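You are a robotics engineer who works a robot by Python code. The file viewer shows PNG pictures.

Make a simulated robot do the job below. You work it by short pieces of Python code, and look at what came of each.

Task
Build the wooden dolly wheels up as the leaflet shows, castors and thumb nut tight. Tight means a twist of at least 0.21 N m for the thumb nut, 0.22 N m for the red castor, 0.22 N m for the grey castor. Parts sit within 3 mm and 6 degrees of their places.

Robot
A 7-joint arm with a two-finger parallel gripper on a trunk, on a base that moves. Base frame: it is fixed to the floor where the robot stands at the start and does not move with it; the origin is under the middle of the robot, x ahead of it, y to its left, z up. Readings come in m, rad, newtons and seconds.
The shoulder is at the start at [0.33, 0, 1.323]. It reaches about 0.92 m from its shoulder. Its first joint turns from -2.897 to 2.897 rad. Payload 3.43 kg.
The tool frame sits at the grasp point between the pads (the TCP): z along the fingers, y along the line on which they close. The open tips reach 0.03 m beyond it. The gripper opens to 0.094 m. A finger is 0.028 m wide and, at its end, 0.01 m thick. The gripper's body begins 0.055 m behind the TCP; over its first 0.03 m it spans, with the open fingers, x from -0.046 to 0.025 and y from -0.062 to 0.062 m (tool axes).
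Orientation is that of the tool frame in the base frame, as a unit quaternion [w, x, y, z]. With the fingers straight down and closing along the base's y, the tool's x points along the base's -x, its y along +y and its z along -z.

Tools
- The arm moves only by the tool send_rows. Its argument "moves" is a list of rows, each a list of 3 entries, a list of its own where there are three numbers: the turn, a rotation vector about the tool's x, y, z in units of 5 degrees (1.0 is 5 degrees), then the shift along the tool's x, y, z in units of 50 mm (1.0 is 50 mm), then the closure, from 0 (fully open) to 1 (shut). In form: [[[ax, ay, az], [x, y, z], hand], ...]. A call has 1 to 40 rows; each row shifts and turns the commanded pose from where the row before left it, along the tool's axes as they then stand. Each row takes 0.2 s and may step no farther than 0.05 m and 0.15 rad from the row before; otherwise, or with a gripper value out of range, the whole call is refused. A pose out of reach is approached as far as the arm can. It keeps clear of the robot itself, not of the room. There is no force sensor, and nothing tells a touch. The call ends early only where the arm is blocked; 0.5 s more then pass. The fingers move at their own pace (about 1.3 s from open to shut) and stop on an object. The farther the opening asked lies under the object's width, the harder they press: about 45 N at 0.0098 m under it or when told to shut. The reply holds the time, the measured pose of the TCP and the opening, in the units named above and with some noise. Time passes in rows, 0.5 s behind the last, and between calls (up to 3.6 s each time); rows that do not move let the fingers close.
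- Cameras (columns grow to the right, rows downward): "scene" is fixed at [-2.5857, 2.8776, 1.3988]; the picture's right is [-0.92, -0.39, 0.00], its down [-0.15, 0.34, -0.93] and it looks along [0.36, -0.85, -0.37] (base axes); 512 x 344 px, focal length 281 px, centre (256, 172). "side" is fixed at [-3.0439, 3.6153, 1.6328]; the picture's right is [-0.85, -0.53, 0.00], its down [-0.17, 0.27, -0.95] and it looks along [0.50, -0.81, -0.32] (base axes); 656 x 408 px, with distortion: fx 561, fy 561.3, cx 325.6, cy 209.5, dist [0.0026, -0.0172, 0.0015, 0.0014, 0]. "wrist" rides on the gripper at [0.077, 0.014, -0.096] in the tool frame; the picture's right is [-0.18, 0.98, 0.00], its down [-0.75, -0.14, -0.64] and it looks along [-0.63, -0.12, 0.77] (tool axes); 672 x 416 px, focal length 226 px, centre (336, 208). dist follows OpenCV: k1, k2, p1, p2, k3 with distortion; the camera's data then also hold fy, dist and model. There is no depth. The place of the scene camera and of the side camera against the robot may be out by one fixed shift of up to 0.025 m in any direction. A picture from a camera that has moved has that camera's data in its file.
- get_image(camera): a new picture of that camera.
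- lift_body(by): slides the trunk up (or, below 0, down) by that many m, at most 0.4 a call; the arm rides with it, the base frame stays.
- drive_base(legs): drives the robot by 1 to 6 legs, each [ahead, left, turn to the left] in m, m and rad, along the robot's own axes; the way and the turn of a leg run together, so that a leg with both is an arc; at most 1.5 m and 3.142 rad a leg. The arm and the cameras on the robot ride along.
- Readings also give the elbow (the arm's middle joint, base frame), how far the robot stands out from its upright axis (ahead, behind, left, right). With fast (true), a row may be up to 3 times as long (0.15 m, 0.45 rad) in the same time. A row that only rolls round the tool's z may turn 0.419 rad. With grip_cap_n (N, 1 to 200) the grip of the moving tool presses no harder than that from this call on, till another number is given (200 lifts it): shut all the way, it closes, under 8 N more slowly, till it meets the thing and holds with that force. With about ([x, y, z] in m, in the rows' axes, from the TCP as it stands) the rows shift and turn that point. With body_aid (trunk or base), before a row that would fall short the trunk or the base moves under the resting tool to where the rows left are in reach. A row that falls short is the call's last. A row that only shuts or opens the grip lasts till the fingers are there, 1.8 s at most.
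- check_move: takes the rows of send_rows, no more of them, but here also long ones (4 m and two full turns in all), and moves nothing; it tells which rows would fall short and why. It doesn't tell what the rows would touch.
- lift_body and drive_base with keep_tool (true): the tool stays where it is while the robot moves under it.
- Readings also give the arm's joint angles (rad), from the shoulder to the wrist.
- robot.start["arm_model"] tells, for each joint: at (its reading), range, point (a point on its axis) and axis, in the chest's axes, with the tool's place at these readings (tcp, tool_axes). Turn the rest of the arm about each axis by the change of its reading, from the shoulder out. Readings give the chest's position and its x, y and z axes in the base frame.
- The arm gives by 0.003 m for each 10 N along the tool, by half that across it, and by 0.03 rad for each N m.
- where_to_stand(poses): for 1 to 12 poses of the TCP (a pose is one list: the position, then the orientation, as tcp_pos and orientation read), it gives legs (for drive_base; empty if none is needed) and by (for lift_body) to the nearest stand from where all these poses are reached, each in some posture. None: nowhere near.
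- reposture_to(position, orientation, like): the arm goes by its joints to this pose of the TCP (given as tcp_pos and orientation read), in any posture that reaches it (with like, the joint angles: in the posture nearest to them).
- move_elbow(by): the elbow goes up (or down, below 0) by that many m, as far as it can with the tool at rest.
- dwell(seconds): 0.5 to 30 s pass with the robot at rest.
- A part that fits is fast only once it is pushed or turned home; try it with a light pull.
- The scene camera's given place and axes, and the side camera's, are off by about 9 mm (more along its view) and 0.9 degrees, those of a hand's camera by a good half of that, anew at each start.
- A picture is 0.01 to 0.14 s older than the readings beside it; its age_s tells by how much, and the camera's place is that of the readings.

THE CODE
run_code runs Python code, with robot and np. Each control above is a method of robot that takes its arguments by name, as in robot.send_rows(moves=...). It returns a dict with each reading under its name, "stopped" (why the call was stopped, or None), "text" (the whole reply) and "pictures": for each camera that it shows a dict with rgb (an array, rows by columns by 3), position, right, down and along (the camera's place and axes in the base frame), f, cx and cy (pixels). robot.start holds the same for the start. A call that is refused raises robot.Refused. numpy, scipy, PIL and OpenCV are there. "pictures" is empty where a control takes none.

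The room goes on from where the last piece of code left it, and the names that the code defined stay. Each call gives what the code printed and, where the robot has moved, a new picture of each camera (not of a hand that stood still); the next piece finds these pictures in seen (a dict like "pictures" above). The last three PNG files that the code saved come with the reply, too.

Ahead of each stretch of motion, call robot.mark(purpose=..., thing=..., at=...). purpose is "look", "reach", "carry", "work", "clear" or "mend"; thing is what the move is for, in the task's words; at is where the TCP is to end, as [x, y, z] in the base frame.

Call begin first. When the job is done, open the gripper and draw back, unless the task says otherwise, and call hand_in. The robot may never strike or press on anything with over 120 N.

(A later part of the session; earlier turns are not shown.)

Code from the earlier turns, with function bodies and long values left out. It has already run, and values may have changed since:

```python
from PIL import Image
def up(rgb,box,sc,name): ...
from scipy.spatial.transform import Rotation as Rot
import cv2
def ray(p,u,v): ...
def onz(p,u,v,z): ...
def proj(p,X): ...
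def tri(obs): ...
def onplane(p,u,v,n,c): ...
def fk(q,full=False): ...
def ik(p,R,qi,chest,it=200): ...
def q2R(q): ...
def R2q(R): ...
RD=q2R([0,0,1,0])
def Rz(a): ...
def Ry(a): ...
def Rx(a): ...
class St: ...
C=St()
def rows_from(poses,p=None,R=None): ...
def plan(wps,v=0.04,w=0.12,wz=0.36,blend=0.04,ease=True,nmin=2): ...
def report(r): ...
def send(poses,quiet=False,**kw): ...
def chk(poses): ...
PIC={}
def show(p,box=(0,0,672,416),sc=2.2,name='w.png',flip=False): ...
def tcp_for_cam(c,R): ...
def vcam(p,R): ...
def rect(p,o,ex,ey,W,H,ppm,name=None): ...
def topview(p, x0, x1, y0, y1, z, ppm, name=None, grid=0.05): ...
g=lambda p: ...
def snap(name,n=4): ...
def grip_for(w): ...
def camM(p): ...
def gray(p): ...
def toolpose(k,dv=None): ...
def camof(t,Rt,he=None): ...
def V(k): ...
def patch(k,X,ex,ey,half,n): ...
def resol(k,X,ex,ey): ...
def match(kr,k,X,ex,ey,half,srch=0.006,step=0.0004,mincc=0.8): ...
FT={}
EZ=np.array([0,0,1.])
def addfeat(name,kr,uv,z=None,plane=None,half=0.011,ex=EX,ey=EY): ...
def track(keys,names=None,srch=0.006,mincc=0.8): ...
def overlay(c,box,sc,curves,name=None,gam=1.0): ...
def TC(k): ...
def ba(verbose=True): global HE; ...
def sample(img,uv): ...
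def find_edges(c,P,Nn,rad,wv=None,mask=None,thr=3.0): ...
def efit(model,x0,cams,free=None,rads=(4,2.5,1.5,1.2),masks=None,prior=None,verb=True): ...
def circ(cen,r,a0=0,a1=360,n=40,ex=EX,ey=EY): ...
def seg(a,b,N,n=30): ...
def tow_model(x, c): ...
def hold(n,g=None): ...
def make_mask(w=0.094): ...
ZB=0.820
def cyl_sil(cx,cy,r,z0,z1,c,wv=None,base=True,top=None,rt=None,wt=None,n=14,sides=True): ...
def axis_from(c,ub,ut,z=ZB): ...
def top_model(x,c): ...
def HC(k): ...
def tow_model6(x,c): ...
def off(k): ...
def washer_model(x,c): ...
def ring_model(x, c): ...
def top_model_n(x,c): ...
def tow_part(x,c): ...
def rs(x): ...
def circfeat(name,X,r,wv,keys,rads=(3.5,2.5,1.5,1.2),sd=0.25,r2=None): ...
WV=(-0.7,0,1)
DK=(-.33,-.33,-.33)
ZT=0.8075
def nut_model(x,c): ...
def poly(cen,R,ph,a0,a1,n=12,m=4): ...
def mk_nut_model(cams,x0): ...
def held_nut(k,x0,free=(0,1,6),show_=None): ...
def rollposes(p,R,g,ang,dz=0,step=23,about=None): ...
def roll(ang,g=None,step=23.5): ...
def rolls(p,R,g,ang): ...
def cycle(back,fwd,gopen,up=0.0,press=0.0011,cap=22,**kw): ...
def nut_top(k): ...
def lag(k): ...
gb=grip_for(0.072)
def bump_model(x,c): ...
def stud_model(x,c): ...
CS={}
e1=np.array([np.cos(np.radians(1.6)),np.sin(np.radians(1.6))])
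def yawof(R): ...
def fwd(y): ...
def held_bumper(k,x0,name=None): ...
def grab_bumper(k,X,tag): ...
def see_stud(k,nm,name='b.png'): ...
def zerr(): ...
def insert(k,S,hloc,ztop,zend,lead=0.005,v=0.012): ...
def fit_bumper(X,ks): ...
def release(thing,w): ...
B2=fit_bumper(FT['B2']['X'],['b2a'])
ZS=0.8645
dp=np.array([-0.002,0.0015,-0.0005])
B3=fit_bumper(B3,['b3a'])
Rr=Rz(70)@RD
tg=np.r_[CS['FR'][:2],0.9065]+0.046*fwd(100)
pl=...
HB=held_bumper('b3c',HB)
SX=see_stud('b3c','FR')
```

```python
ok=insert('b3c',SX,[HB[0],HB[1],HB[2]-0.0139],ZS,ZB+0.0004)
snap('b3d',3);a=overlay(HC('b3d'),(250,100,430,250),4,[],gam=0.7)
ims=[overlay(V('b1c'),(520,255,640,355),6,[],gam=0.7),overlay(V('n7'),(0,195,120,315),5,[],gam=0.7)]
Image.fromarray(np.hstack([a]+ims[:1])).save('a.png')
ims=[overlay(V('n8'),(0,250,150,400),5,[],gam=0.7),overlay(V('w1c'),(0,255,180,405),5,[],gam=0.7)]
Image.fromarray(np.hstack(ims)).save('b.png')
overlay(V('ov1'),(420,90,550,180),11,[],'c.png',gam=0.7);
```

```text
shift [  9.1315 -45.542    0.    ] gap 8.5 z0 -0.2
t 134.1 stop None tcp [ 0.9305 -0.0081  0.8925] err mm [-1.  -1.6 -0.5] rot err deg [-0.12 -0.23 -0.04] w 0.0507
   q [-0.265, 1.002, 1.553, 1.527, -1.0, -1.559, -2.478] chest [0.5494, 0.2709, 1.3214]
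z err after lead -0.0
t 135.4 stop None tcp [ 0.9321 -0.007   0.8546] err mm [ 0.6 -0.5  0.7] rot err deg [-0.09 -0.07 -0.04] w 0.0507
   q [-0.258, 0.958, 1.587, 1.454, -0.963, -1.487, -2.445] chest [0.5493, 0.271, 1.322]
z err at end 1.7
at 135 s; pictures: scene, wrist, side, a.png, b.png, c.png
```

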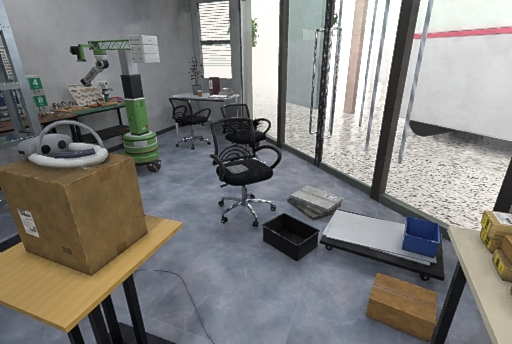

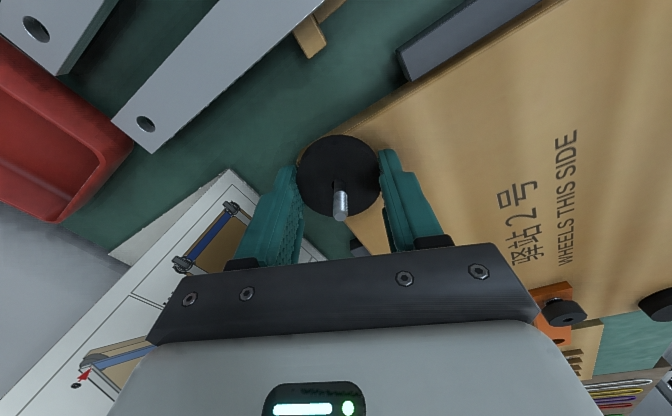

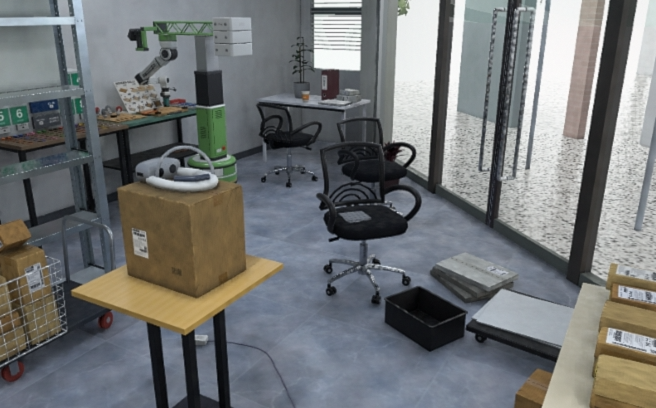

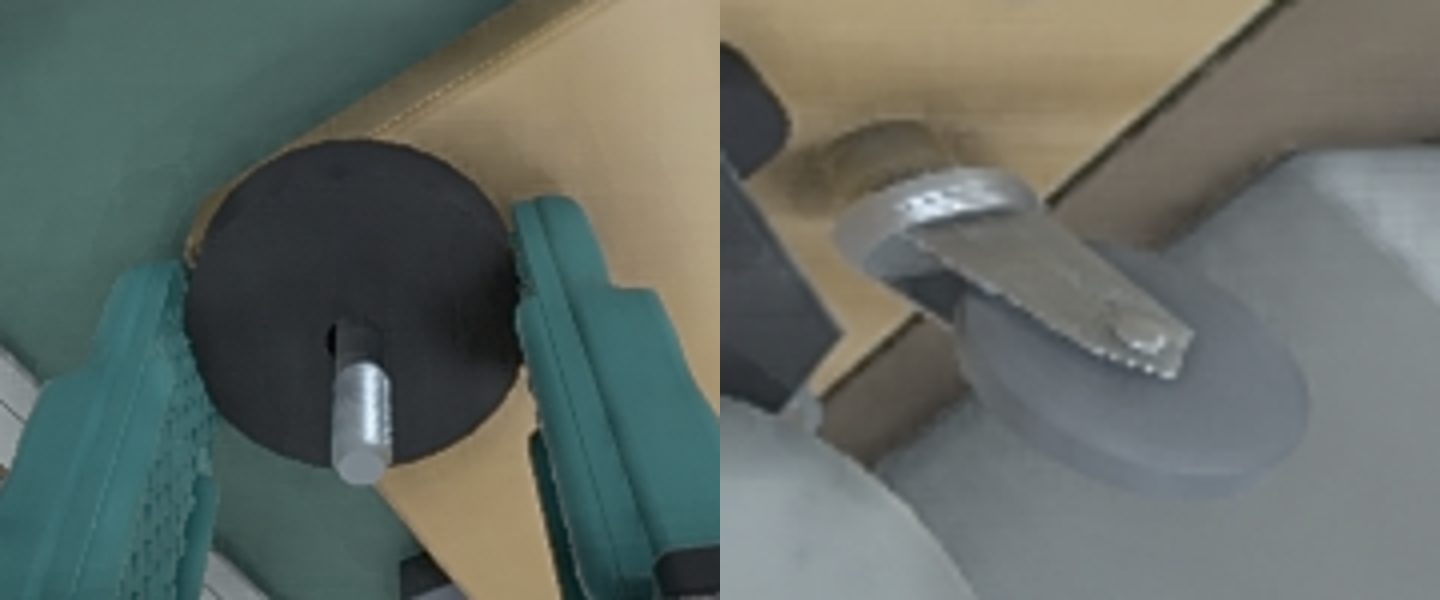

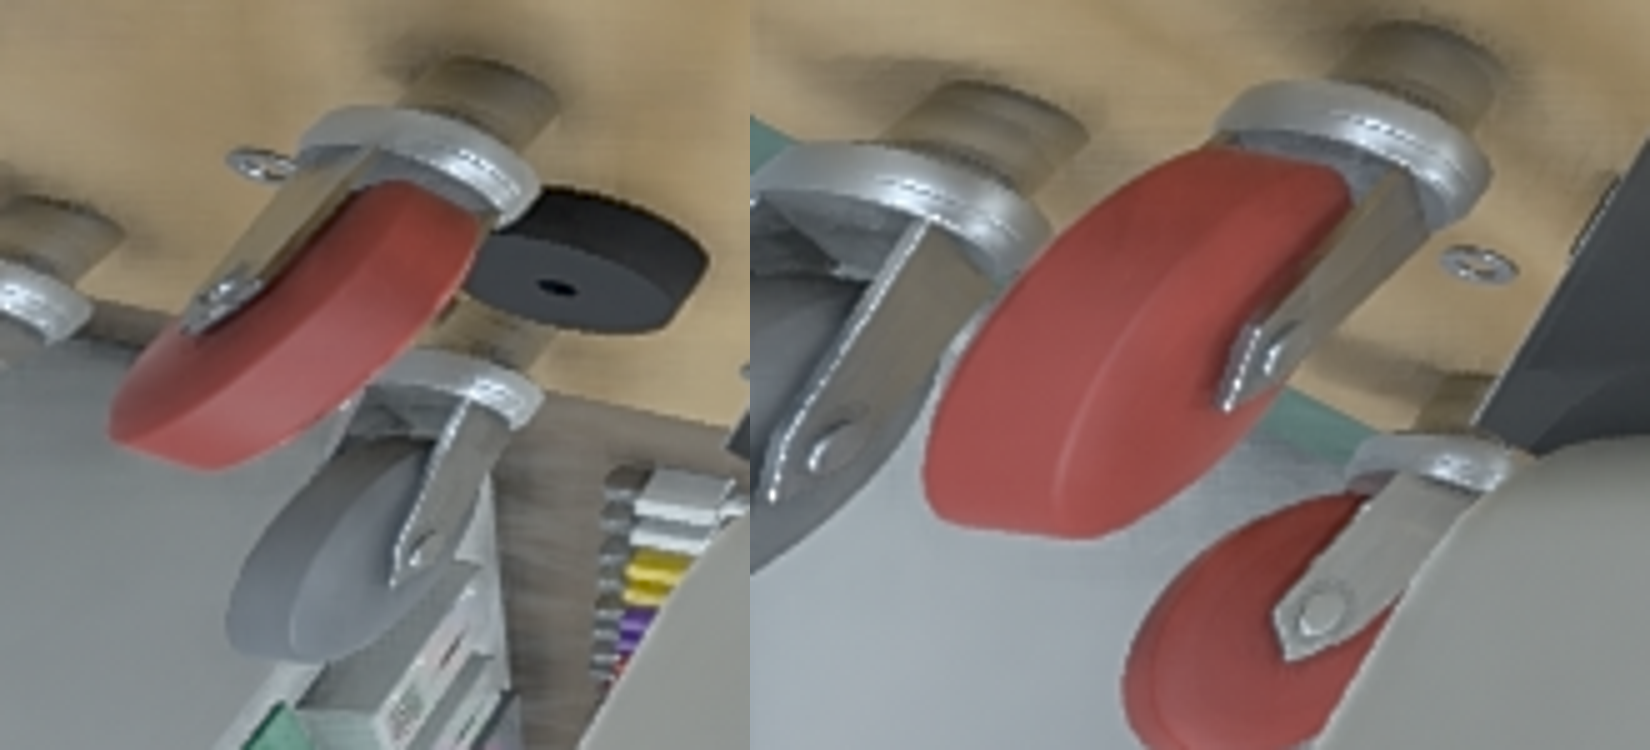

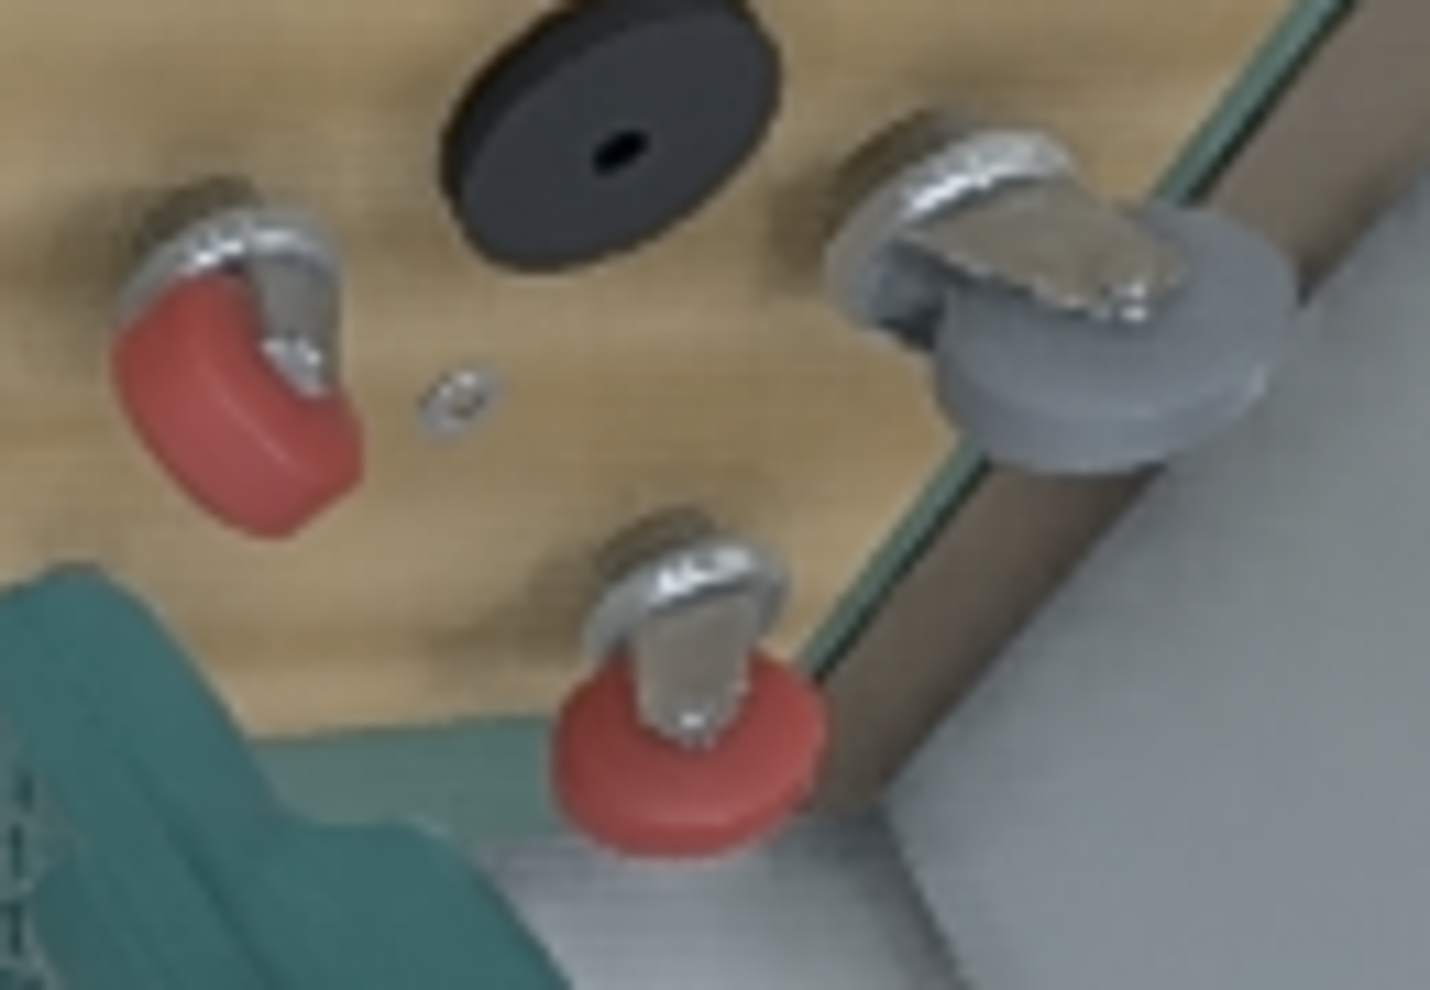

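```python
track(['b3d'],srch=0.004);ba(False)
print('R1',tri([(V('w1a'),160.7,227.1),(V('w1c'),105,326),(V('ov1'),447.3,122.3)]))
print('G1',tri([(V('b1c'),590.8,310.8),(V('ov1'),522.3,117.3),(V('n8'),84,359.6)]))
print('R2',tri([(V('w1a'),151.4,302.6),(V('w1c'),114.4,377),(V('ov1'),482.9,155.3)]))
print('G2',tri([(V('w1a'),79.3,254.3),(V('w1c'),16,345)]))
def support_sil(c,pts_fn,angs):
    pass
def cyl_any(cen,ax,r,h,c,fil=0.0,n=48):
    """outline points of a (filleted) cylinder as seen from c, by support directions round the line of sight"""
    cen=np.array(cen);ax=np.array(ax)/np.linalg.norm(ax);o=c['position'];v=cen-o;D=np.linalg.norm(v);v=v/D
    a=np.cross(v,EZ);a/=np.linalg.norm(a);b=np.cross(v,a);th=np.linspace(0,2*np.pi,n,endpoint=False)+0.013
    N0=np.cos(th)[:,None]*a+np.sin(th)[:,None]*b;N=N0.copy()
    for it in range(4):
        na=N@ax;Nr=N-na[:,None]*ax;Nr/=np.linalg.norm(Nr,axis=1)[:,None]+1e-9
        P=cen+(r-fil)*Nr+np.tanh(na*60)[:,None]*(h-fil)*ax+fil*N
        k=((P-o)*N0).sum(1)/((P-o)@v);N=N0-k[:,None]*v;N/=np.linalg.norm(N,axis=1)[:,None]
    return P,N
def castor_parts(x,c):
    # x,y,z0,phi, e,zc,R,hw, rs,hs, rd,zd0,zd1
    o=np.array(x[:3]);f=np.array([np.cos(x[3]),np.sin(x[3]),0]);l=np.cross(EZ,f)
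    return dict(wheel=cyl_any(o+f*x[4]+EZ*x[5],l,x[6],x[7],c,0.0025,72),sock=cyl_any(o+EZ*x[9]/2,EZ,x[8],x[9]/2,c,0.0003,60),disc=cyl_any(o+EZ*(x[11]+x[12])/2,EZ,x[10],(x[12]-x[11])/2,c,0.0015,60))
def show_castor(x,ks,name,sc=5,half=55):
    ims=[]
    for k in ks:
        c=V(k) if isinstance(k,str) else k;u=proj(c,np.array(x[:3])+[0,0,0.045]).astype(int)
        ims.append(overlay(c,(u[0]-half,u[1]-half,u[0]+half,u[1]+half),sc,[(np.vstack([P,P[:1]]),(0,255,0)) for P,N in castor_parts(x,c).values()],gam=0.7))
    Image.fromarray(np.hstack(ims)).save(name)
print(onz(V('w1c'),(1420-750)/5,255+22/5,ZT),onz(V('n8'),490/5,250+58/5,ZT),onz(V('w1a'),15+1130/7,175+78/7,ZT))
print(onz(V('b1c'),520+(890-720)/6,255+122/6,ZT),onz(V('w1a'),15+1120/7,175+665/7,ZT),onz(V('w1c'),(1010-750)/5,255+83/5,ZT))
```

```text
{'b3d': 22}
HE [ 0.6143 -0.1171 -0.3351] [0.5734 0.4753 0.2396] sd [0.2096 0.2107 0.3811] [0.0268 0.0299 0.0424]
R1 (array([0.943 , 0.5071, 0.8644]), [array([-0.2, -0.5]), array([-0.7, -0.1]), array([ 0.5, -0.1])])
G1 (array([0.9442, 0.6556, 0.8621]), [array([-0.7,  0.5]), array([ 0.6, -0.8]), array([-0.8,  0.2])])
R2 (array([1.0541, 0.6359, 0.8609]), [array([-0.1,  0.3]), array([-0.2, -0.2]), array([ 0. , -0.1])])
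G2 (array([1.0538, 0.5298, 0.864 ]), [array([0.3, 0.1]), array([-0.4, -0. ])])
[0.9571 0.4996 0.8075] [0.9649 0.4968 0.8075] [0.9566 0.4987 0.8075]
[0.9473 0.6435 0.8075] [1.0539 0.638  0.8075] [1.0527 0.5038 0.8075]
at 135 s; pictures: none, as the robot has not moved
```

```python
def inside(uv,poly_,m=1.0):
    pl=poly_.astype(np.float32);return np.array([cv2.pointPolygonTest(pl,(float(u),float(v)),True)>-m for u,v in uv])
def runs(idx,n):
    out=[];cur=[]
    for i in idx:
        if cur and i!=cur[-1]+1:out.append(cur);cur=[]
        cur.append(i)
    if cur:out.append(cur)
    return [np.array(r_) for r_ in out if len(r_)>=3]
def mk_castor_model(cams,x0,wvw,parts=('wheel','sock','disc'),others=()):
    sel={}
    for c in cams:
        pr=castor_parts(x0,c);uv={k:proj(c,v[0]) for k,v in pr.items()};sl=[]
        o=np.array(x0[:3]);f=np.array([np.cos(x0[3]),np.sin(x0[3]),0]);l=np.cross(EZ,f)
        fork=cv2.convexHull(proj(c,np.array([o+EZ*x0[12]+f*a+l*b for a in(-.013,.015) for b in(-.015,.015)]+[o+EZ*(x0[5]+.006)+f*(x0[4]+a)+l*b for a in(-.007,.007) for b in(-.018,.018)])).astype(np.float32))[:,0]
        occ=[proj(c,P) for xo in others for P,N in castor_parts(xo,c).values() if np.linalg.norm(np.array(xo[:3])-c['position'])<np.linalg.norm(o-c['position'])]
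        for k in parts:
            ok=np.ones(len(uv[k]),bool)
            if k=='wheel':ok&=~inside(uv[k],fork)&~inside(uv[k],uv['disc'])
            if k=='disc':ok&=~inside(uv[k],uv['wheel'])&~inside(uv[k],fork)
            if k=='sock':ok&=~inside(uv[k],uv['disc'],1.5)&~inside(uv[k],uv['wheel'])
            for oc in occ:ok&=~inside(uv[k],oc,2)
            sl+=[(k,r_) for r_ in runs(np.nonzero(ok)[0],len(ok))]
        sel[id(c)]=sl
    def md(x,c):
        pr=castor_parts(x,c)
        return [(pr[k][0][r_],pr[k][1][r_],{'wheel':wvw,'disc':(-0.3,0,1),'sock':(-.4,-.4,-.2)}[k]) for k,r_ in sel[id(c)]]
    return md
RED=(1,-1,0)
def fit_castor(x,ks,wvw,free,stages=((6,4),(3,2),(1.5,1.2)),others=(),cams=None,parts=('wheel','sock','disc')):
    cams=[V(k) for k in ks] if cams is None else cams;mks=[make_mask(PIC[k].get('w',0.094)) for k in ks]
    for i,rads in enumerate(stages):
        md=mk_castor_model(cams,x,wvw,parts=parts,others=others);x=efit(md,x,cams,free=free if i else [j for j in free if j<6],masks=mks,rads=rads,verb=i==len(stages)-1)
    return x
R1=np.array([0.966,0.507,ZT,np.radians(230),0.015,0.056,0.025,0.0105,0.011,0.02,0.02,0.019,0.026])
ks=['w1a','w1b','w1c','n8','n9','ov1']
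R1=fit_castor(R1,ks,RED,[0,1,3,4,5,6,7,8,10,11,12]);print(R1,np.degrees(R1[3]))
show_castor(R1,['w1a','w1c','n8'],'a.png',sc=4,half=62)
```

```text
fit n 511 med res 0.233
[0.9617 0.5101 0.8075 4.1185 0.0123 0.0559 0.0245 0.0085 0.0122 0.02   0.0187 0.0172 0.0288] 235.97115761742108
at 135 s; pictures: a.png
```

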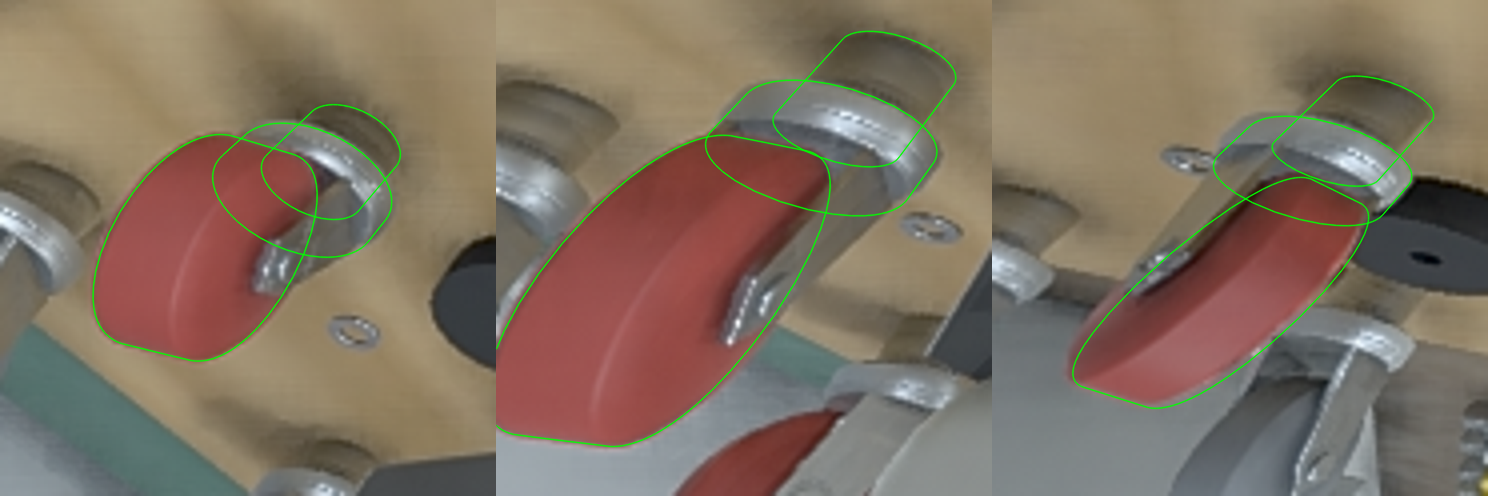

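```python
R2=R1.copy();R2[:2]=[1.062,0.646];R2[3]=np.radians(150)
best=None
for ph in (130,160,310,340):
    x=R2.copy();x[3]=np.radians(ph);c_=np.array([1.0541,0.6359])+0.013*np.array([abs(np.sin(x[3])),abs(np.cos(x[3]))]);x[:2]=c_-x[4]*np.array([np.cos(x[3]),np.sin(x[3])])
    x=fit_castor(x,['w1a','w1b','w1c','ov1'],RED,[0,1,3],others=[R1]);print(ph,x[:2],np.degrees(x[3]));
    if ph==160:R2=x
G1=R1.copy();G1[:2]=[0.958,0.649];G1[3]=np.radians(105);G1[10]=0.021
G1=fit_castor(G1,['b1c','ov1','n8','n9','b1d'],None,[0,1,3,4,5,6,7,8,10],others=[R1]);print(G1,np.degrees(G1[3]))
G2=G1.copy();G2[:2]=[1.061,0.511];G2[3]=np.radians(55)
G2=fit_castor(G2,['w1a','w1b','w1c','lf'],None,[0,1,3],others=[R1]);print(G2,np.degrees(G2[3]))
show_castor(R2,['w1a','w1c','ov1'],'a.png',sc=5,half=45);show_castor(G1,['b1c','ov1','n8'],'b.png',sc=5,half=48);show_castor(G2,['w1a','w1c','lf'],'c.png',sc=4,half=60)
```

```text
fit n 197 med res 0.23
130 [1.0704 0.6273] 129.6999563026218
  fit n 182 med res 0.243
160 [1.0732 0.6309] 146.83113006684465
  fit n 295 med res 0.169
310 [1.0578 0.6485] 289.51385629682295
  fit n 295 med res 0.17
340 [1.0578 0.6485] 289.5151368089118
  fit n 401 med res 0.236
[0.9577 0.6455 0.8075 1.8675 0.0121 0.0547 0.025  0.0089 0.0118 0.02   0.0192 0.0172 0.0288] 107.0008417529226
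  fit n 261 med res 0.234
[1.0619 0.513  0.8075 1.0648 0.0121 0.0547 0.025  0.0089 0.0118 0.02   0.0192 0.0172 0.0288] 61.010680972835765
at 135 s; pictures: a.png, b.png, c.png
```

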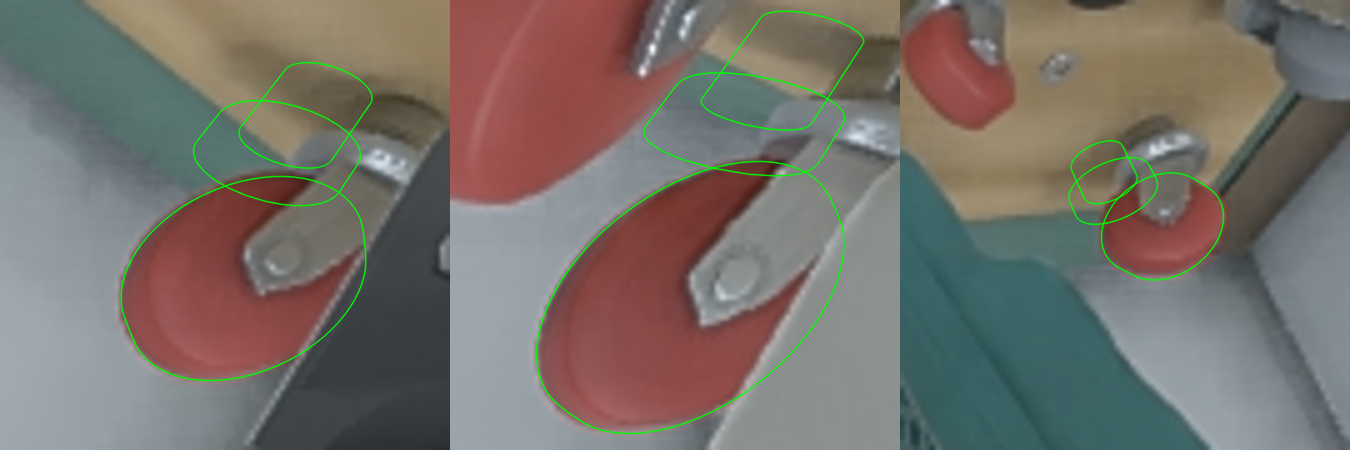

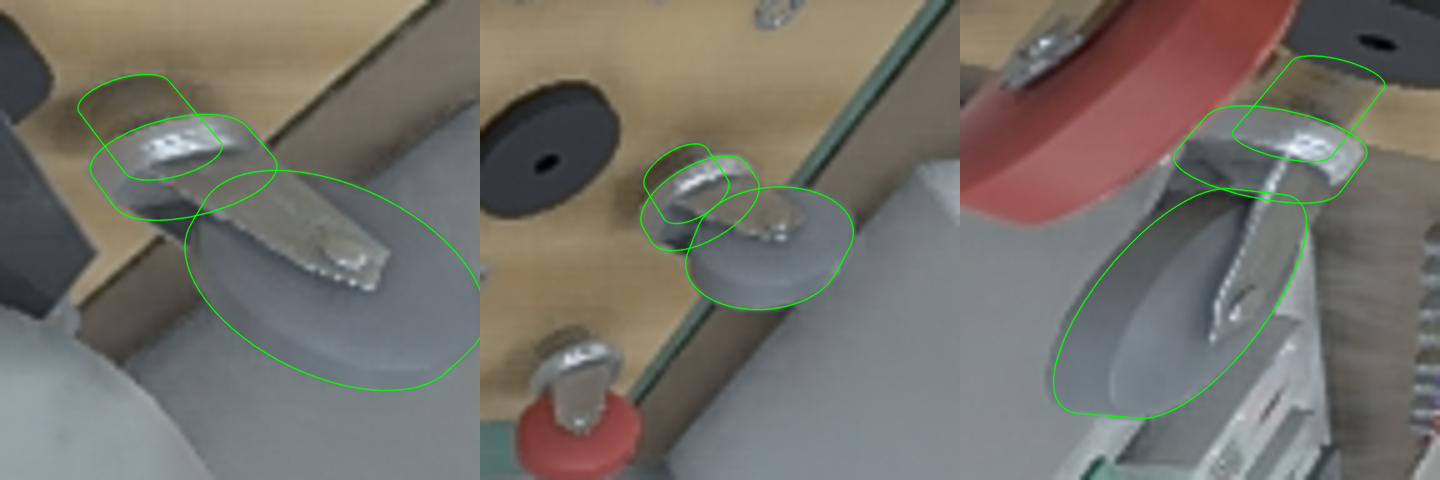

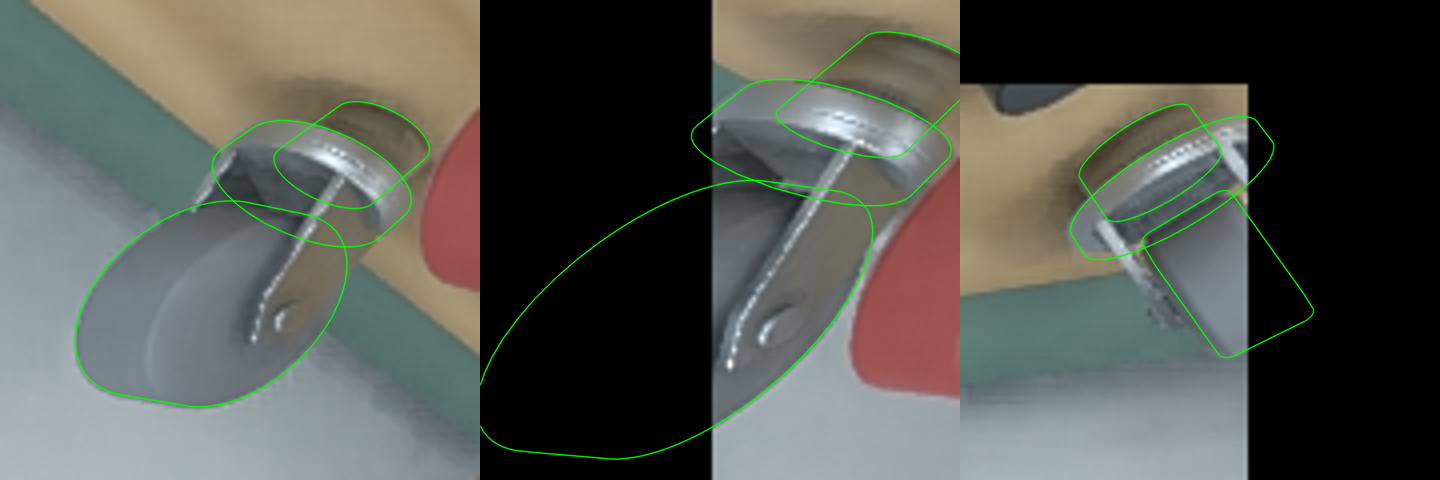

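```python
R2=R1.copy();R2[:2]=[1.0578,0.6485];R2[3]=np.radians(289.5)
release('bumper',0.066)
B4=np.r_[0.9387,0.576]
robot.mark(purpose='reach',thing='bumper',at=[B4[0],B4[1],0.8415])
Rr=Rz(91)@RD;dp=np.array([-0.0015,0.002,-0.002]);g4=grip_for(0.069)
pl=plan([(C.p+[-0.002,0.0,0.055],C.R,C.g,0.028),(np.array([0.905,0.30,0.945]),Rz(82)@RD,g4),(np.array([0.925,0.55,0.945]),Rr,g4),(np.r_[B4[:2],0.925]-dp,Rr,g4,0.025),(np.r_[B4[:2],0.885]-dp,Rr,g4,0.025)],blend=0.02,v=0.047);chk(pl)
r=send(pl);print(r['elbow'],r['stands out'])
snap('b4a',4);circfeat('B4',None,0.0045,DK,['b4a'])
for n in ('W2','W3','W4','W5'):circfeat(n,None,0.008,WV,['b4a'])
track(['b4a'],srch=0.004);ba(1)
B4=fit_bumper(B4,['b4a']);print(B4)
show(PIC['b4a'],sc=2)
```

```text
every row is in reach
t 140.3 stop None tcp [0.9399 0.5733 0.8859] err mm [-0.3 -0.7 -1.1] rot err deg [-0.16  0.16  0.3 ] w 0.0686
   q [-1.468, 1.182, 1.74, 1.403, -1.21, -1.353, -1.6] chest [0.5492, 0.2713, 1.3226]
[0.6221, 0.6063, 1.1757] [0.77, 0.45, 0.434, 0.32]
   B4 b4a [940.  575.8   4.5] 1.0 
{'b4a': 0}
HE [ 0.6203 -0.116  -0.3389] [0.5732 0.4751 0.2396] sd [0.2084 0.2104 0.3804] [0.0267 0.0299 0.0424]
b4a      n   1 med 0.01 dv [-0.  -0.2 -0.1] [-0.  0. -0.] true-cmd [-1.3  0.4 -1.2] [-0.05  0.01  0.06]
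  fit n 60 med res 0.128
[0.94   0.5755 0.8221 0.0268 0.0045 0.0139]
at 140 s; pictures: scene, wrist, side, w.png
```

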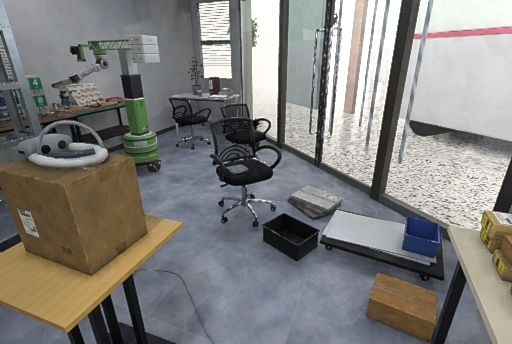

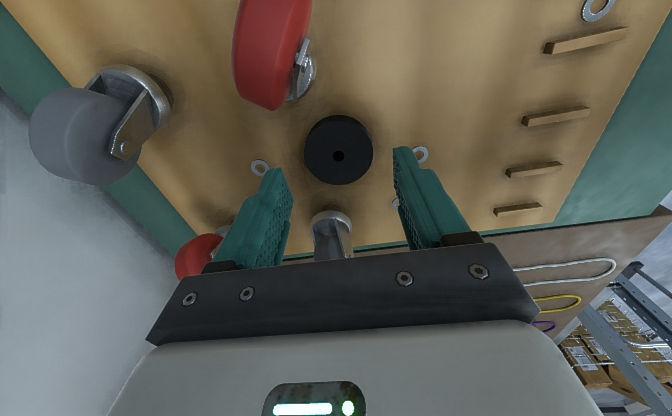

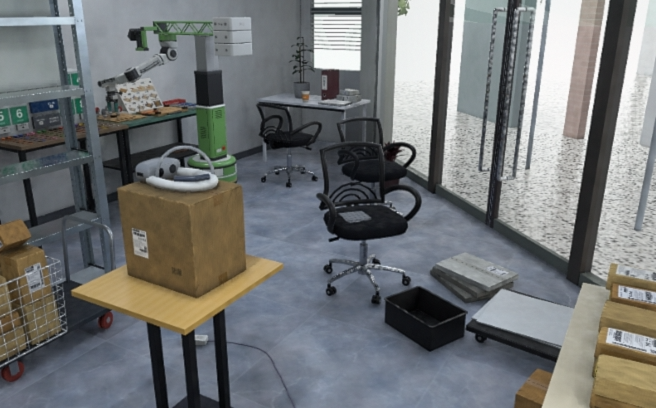

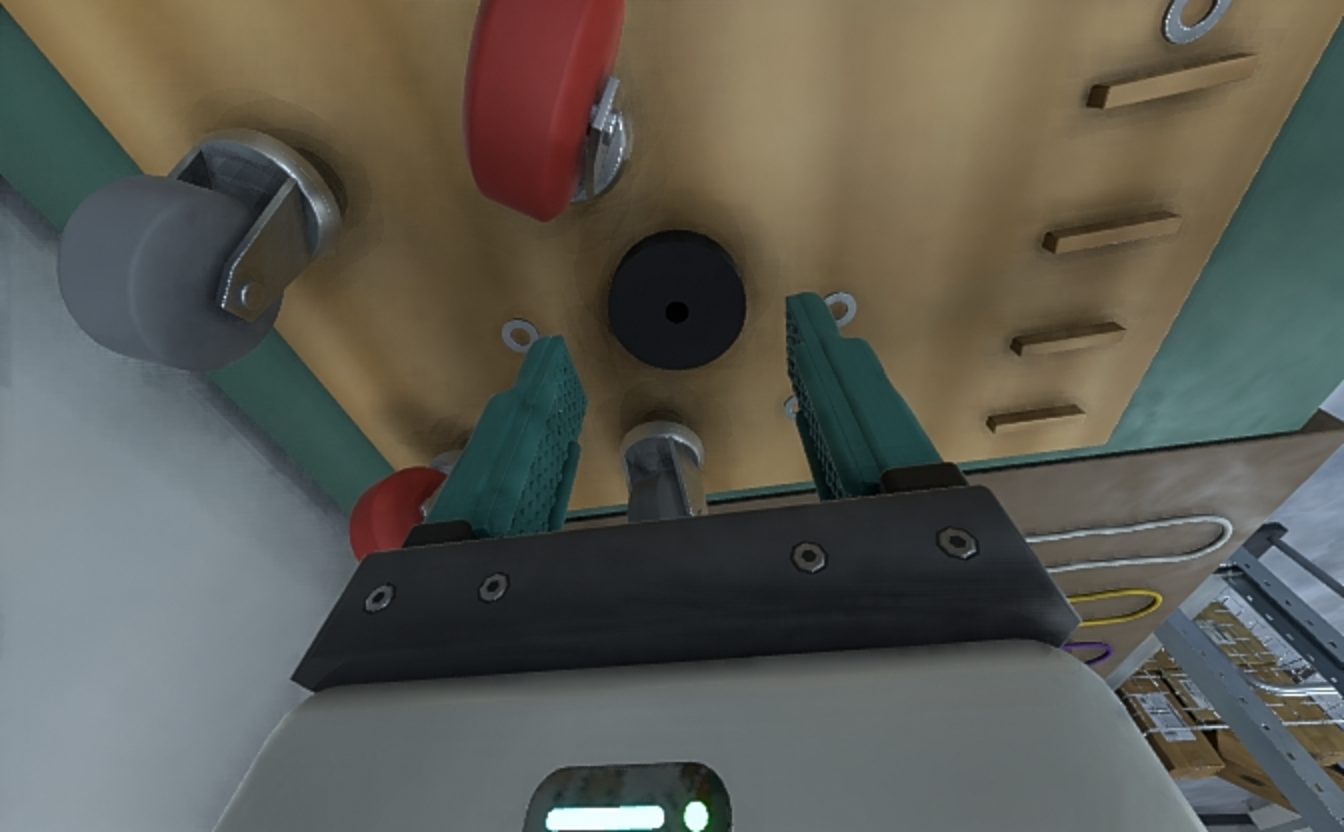

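```python
HB=grab_bumper('b4a',B4,'b4b')
robot.mark(purpose='carry',thing='bumper',at=[*CS['FL'][:2],0.854])
Rr=Rz(80)@RD
tg=np.r_[CS['FL'][:2],0.9065]+0.044*fwd(95)
pl=plan([(C.p+[-0.002,0,0.05],C.R,C.g,0.03),(np.array([0.93,0.57,0.942]),C.R,C.g,0.03),(np.array([0.915,0.47,0.942]),Rz(86)@RD,C.g),(tg,Rr,C.g)],v=0.04,blend=0.025)
r=send(pl)
snap('b4c',4);track(['b4c'],srch=0.004);ba(1)
HB=held_bumper('b4c',HB)
SX=see_stud('b4c','FL')
```

```text
t 142.2 stop None tcp [0.9396 0.5726 0.843 ] err mm [-1.7 -2.5  0.3] rot err deg [-0.16 -0.    0.3 ] w 0.0529
   q [-1.443, 1.124, 1.772, 1.309, -1.176, -1.281, -1.56] chest [0.5491, 0.2713, 1.3224]
  fit n 69 med res 0.238
bumper in hand [  0.0158  -0.236  -19.4   ]
t 144.9 stop None tcp [0.9181 0.3551 0.9054] err mm [ 0.5 -2.4 -1.1] rot err deg [-0.09 -0.07  0.18] w 0.053
   q [-1.283, 1.143, 1.819, 1.866, -1.089, -1.478, -2.059] chest [0.5498, 0.271, 1.3203]
{'b4c': 27}
HE [ 0.5943 -0.1376 -0.3319] [0.5708 0.4712 0.2405] sd [0.2067 0.2083 0.3794] [0.0263 0.0293 0.0422]
b4c      n  27 med 0.05 dv [ 1.   1.7 -0.1] [ 0.06  0.01 -0.04] true-cmd [-1.1 -0.3 -0.6] [0.03 0.04 0.07]
  fit n 69 med res 0.221
bumper in hand [  0.0357  -0.3001 -19.4   ]
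  fit n 62 med res 0.218
FL seen [0.9214 0.3139] map [0.9215 0.3137]
at 145 s; pictures: scene, wrist, side, a.png, b.png
```

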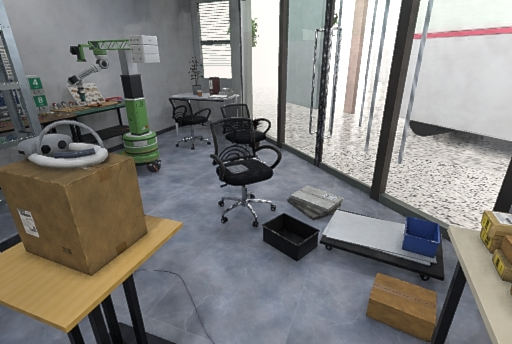

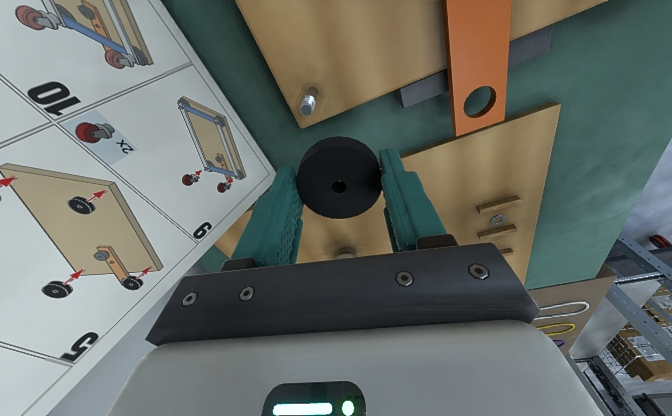

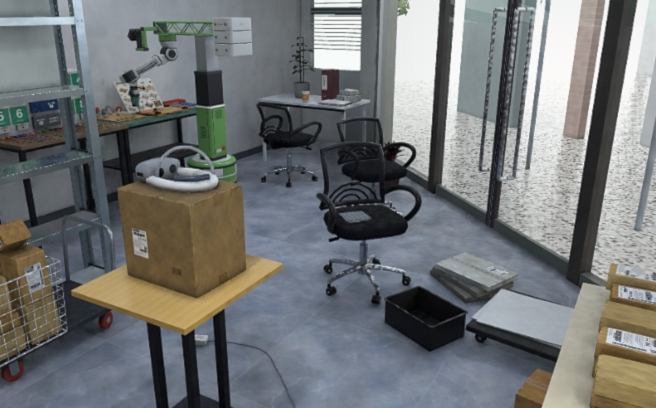

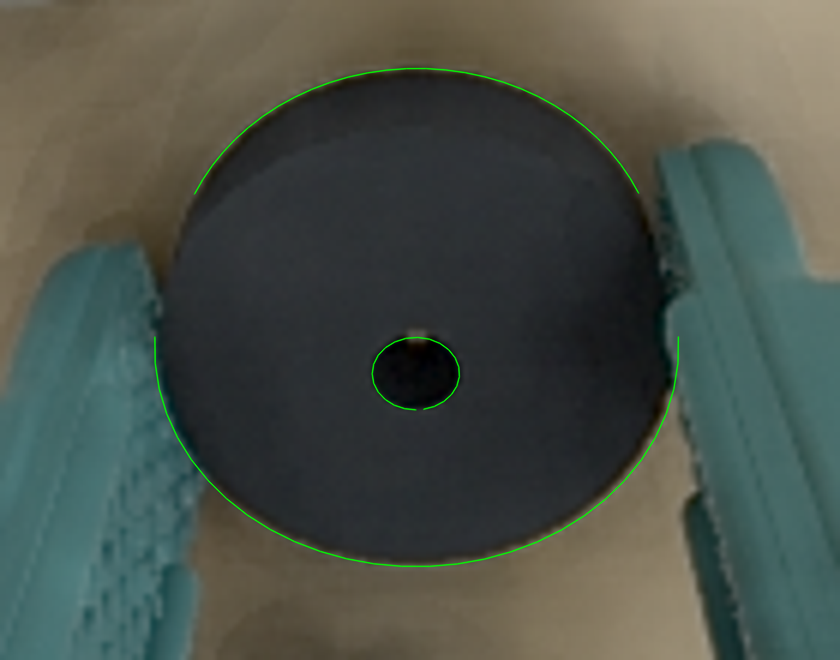

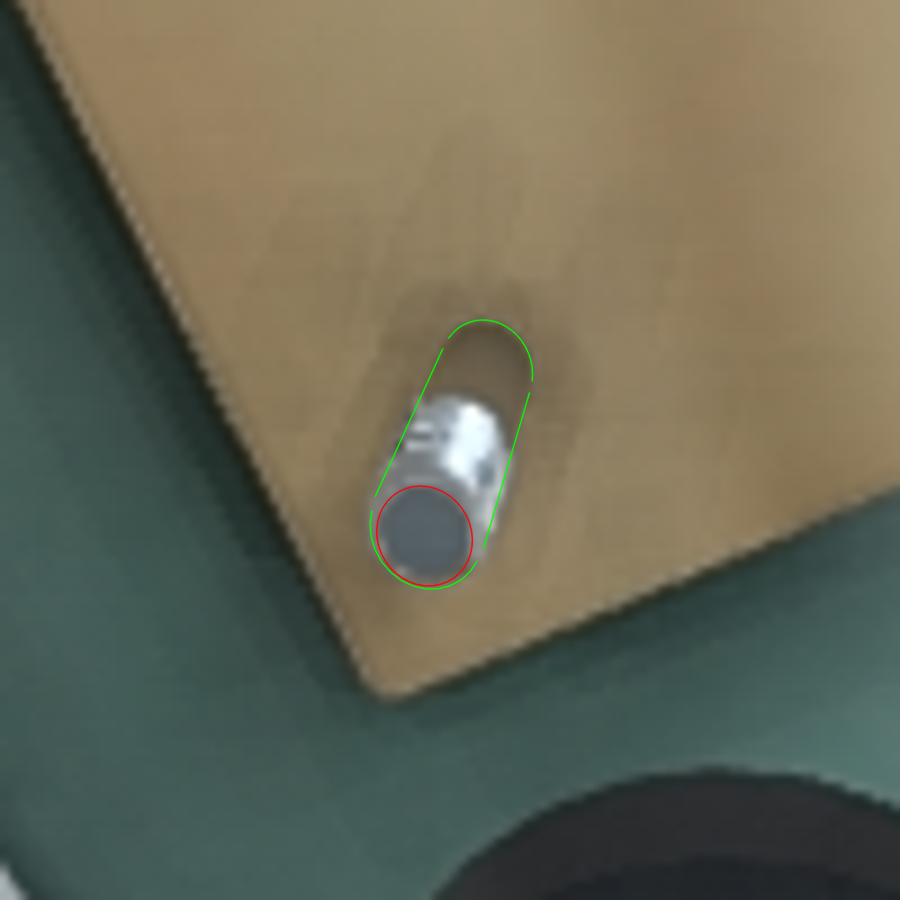

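```python
ok=insert('b4c',SX,[HB[0],HB[1],HB[2]-0.0139],ZS,ZB+0.0006)
snap('b4d',3);track(['b4d','b2d','b1d'],srch=0.004)
HZ=0.8185
for n in 'b1f b2f g1f g2f b1n b2n t1 t2'.split():FT.pop(n,None)
BAR0=dict(b1=(0.7468,-0.2035,0.22),b2=(0.748,-0.2553,0.22),g1=(0.6955,-0.1015,0.32),g2=(0.6965,-0.1535,0.32))
ks=['rack1','tow1','tow2','b2c','b2d','b3c','b3d','lf','lf2','b1c']
def bar_model(x,c,wv=None,sides=True,ends=True):
    # centre xyz (top), yaw, hole spacing, width, hole r, end margin, thickness, pitch, roll
    Rr=Rz(np.degrees(x[3]))@Rot.from_rotvec([x[10],x[9],0]).as_matrix();e,f,n=Rr.T;o=np.array(x[:3]);L=x[4]/2+x[7]
    out=[]
    hv=None if wv is None else tuple(-np.array(wv))
    for sg in (1,-1):out.append(circ(o+sg*e*x[4]/2,x[6],0,350,28,e,f)+(hv,))
    if sides:
      for sg in (1,-1):
        vis=sg*((c['position']-o)@f)>x[5]/2   # that side face is seen: the outline is its lower edge
        dz=-n*x[8]*vis
        out.append(seg(o+sg*f*x[5]/2-e*(L-.002)+dz,o+sg*f*x[5]/2+e*(L-.002)+dz,sg*f,70)+(wv,))
    if ends:
      for sg in (1,-1):
        vis=sg*((c['position']-o)@e)>L;dz=-n*x[8]*vis
        out.append(seg(o+sg*e*L-f*x[5]*.42+dz,o+sg*e*L+f*x[5]*.42+dz,sg*e,12)+(wv,))
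    return out
BLUE=(0,-1,1);GREY=(1,0,0)
BARS={}
for nm,(x0,y0,L_) in BAR0.items():
    x=np.r_[x0+e1[0]*L_/2,y0+e1[1]*L_/2,HZ,np.radians(1.6),L_,0.025,0.0046,0.016,0.006,0,0]
    wv=BLUE if nm[0]=='b' else GREY
    kk=['rack1','tow1','tow2','b2c','b2d']+(['b3d','b3c'] if nm[0]=='g' else [])
    md=lambda x,c:bar_model(x,c,wv)
    x=efit(md,x,[V(k) for k in kk],free=[0,1,3],masks=[make_mask(PIC[k]['w']) for k in kk],rads=(4,3),verb=False)
    x=efit(md,x,[V(k) for k in kk],free=range(9),masks=[make_mask(PIC[k]['w']) for k in kk],rads=(2.5,1.5,1.2));print(nm,x[:9],np.degrees(x[3]));BARS[nm]=x
c=V('b2d');overlay(c,(0,0,260,330),3.2,[(P,(0,255,0)) for x in BARS.values() for P,N,_ in bar_model(x,c)],'a.png',gam=0.8);
```

```text
shift [  4.6473 -43.3772   0.    ] gap 8.1 z0 -0.8
t 146.8 stop None tcp [0.9211 0.312  0.892 ] err mm [-1.2 -2.1 -1.4] rot err deg [-0.16  0.01  0.18] w 0.053
   q [-1.192, 1.086, 1.81, 1.857, -1.04, -1.501, -2.145] chest [0.5499, 0.2709, 1.3203]
z err after lead -0.3
t 148.1 stop None tcp [0.9217 0.3118 0.8537] err mm [-0.6 -2.3 -0.8] rot err deg [-0.09 -0.07  0.18] w 0.053
   q [-1.192, 1.04, 1.864, 1.782, -0.986, -1.433, -2.112] chest [0.5501, 0.2707, 1.3231]
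z err at end -1.0
{'b4d': 11, 'b2d': 1, 'b1d': 13}
  fit n 690 med res 0.184
b1 [ 0.8553 -0.2014  0.8186  0.0281  0.2196  0.0249  0.0046  0.0161  0.0075] 1.6088046846025323
  fit n 631 med res 0.159
b2 [ 0.8567 -0.2532  0.8188  0.0277  0.2197  0.0244  0.0044  0.0161  0.0078] 1.5851122750371176
  fit n 598 med res 0.134
g1 [ 0.8528 -0.097   0.8184  0.0267  0.3203  0.0248  0.0048  0.0159  0.0078] 1.5309559273507425
  fit n 615 med res 0.161
g2 [ 0.8541 -0.1493  0.8185  0.0296  0.3202  0.025   0.0048  0.0159  0.0074] 1.6933754673985117
at 148 s; pictures: scene, wrist, side, a.png
```

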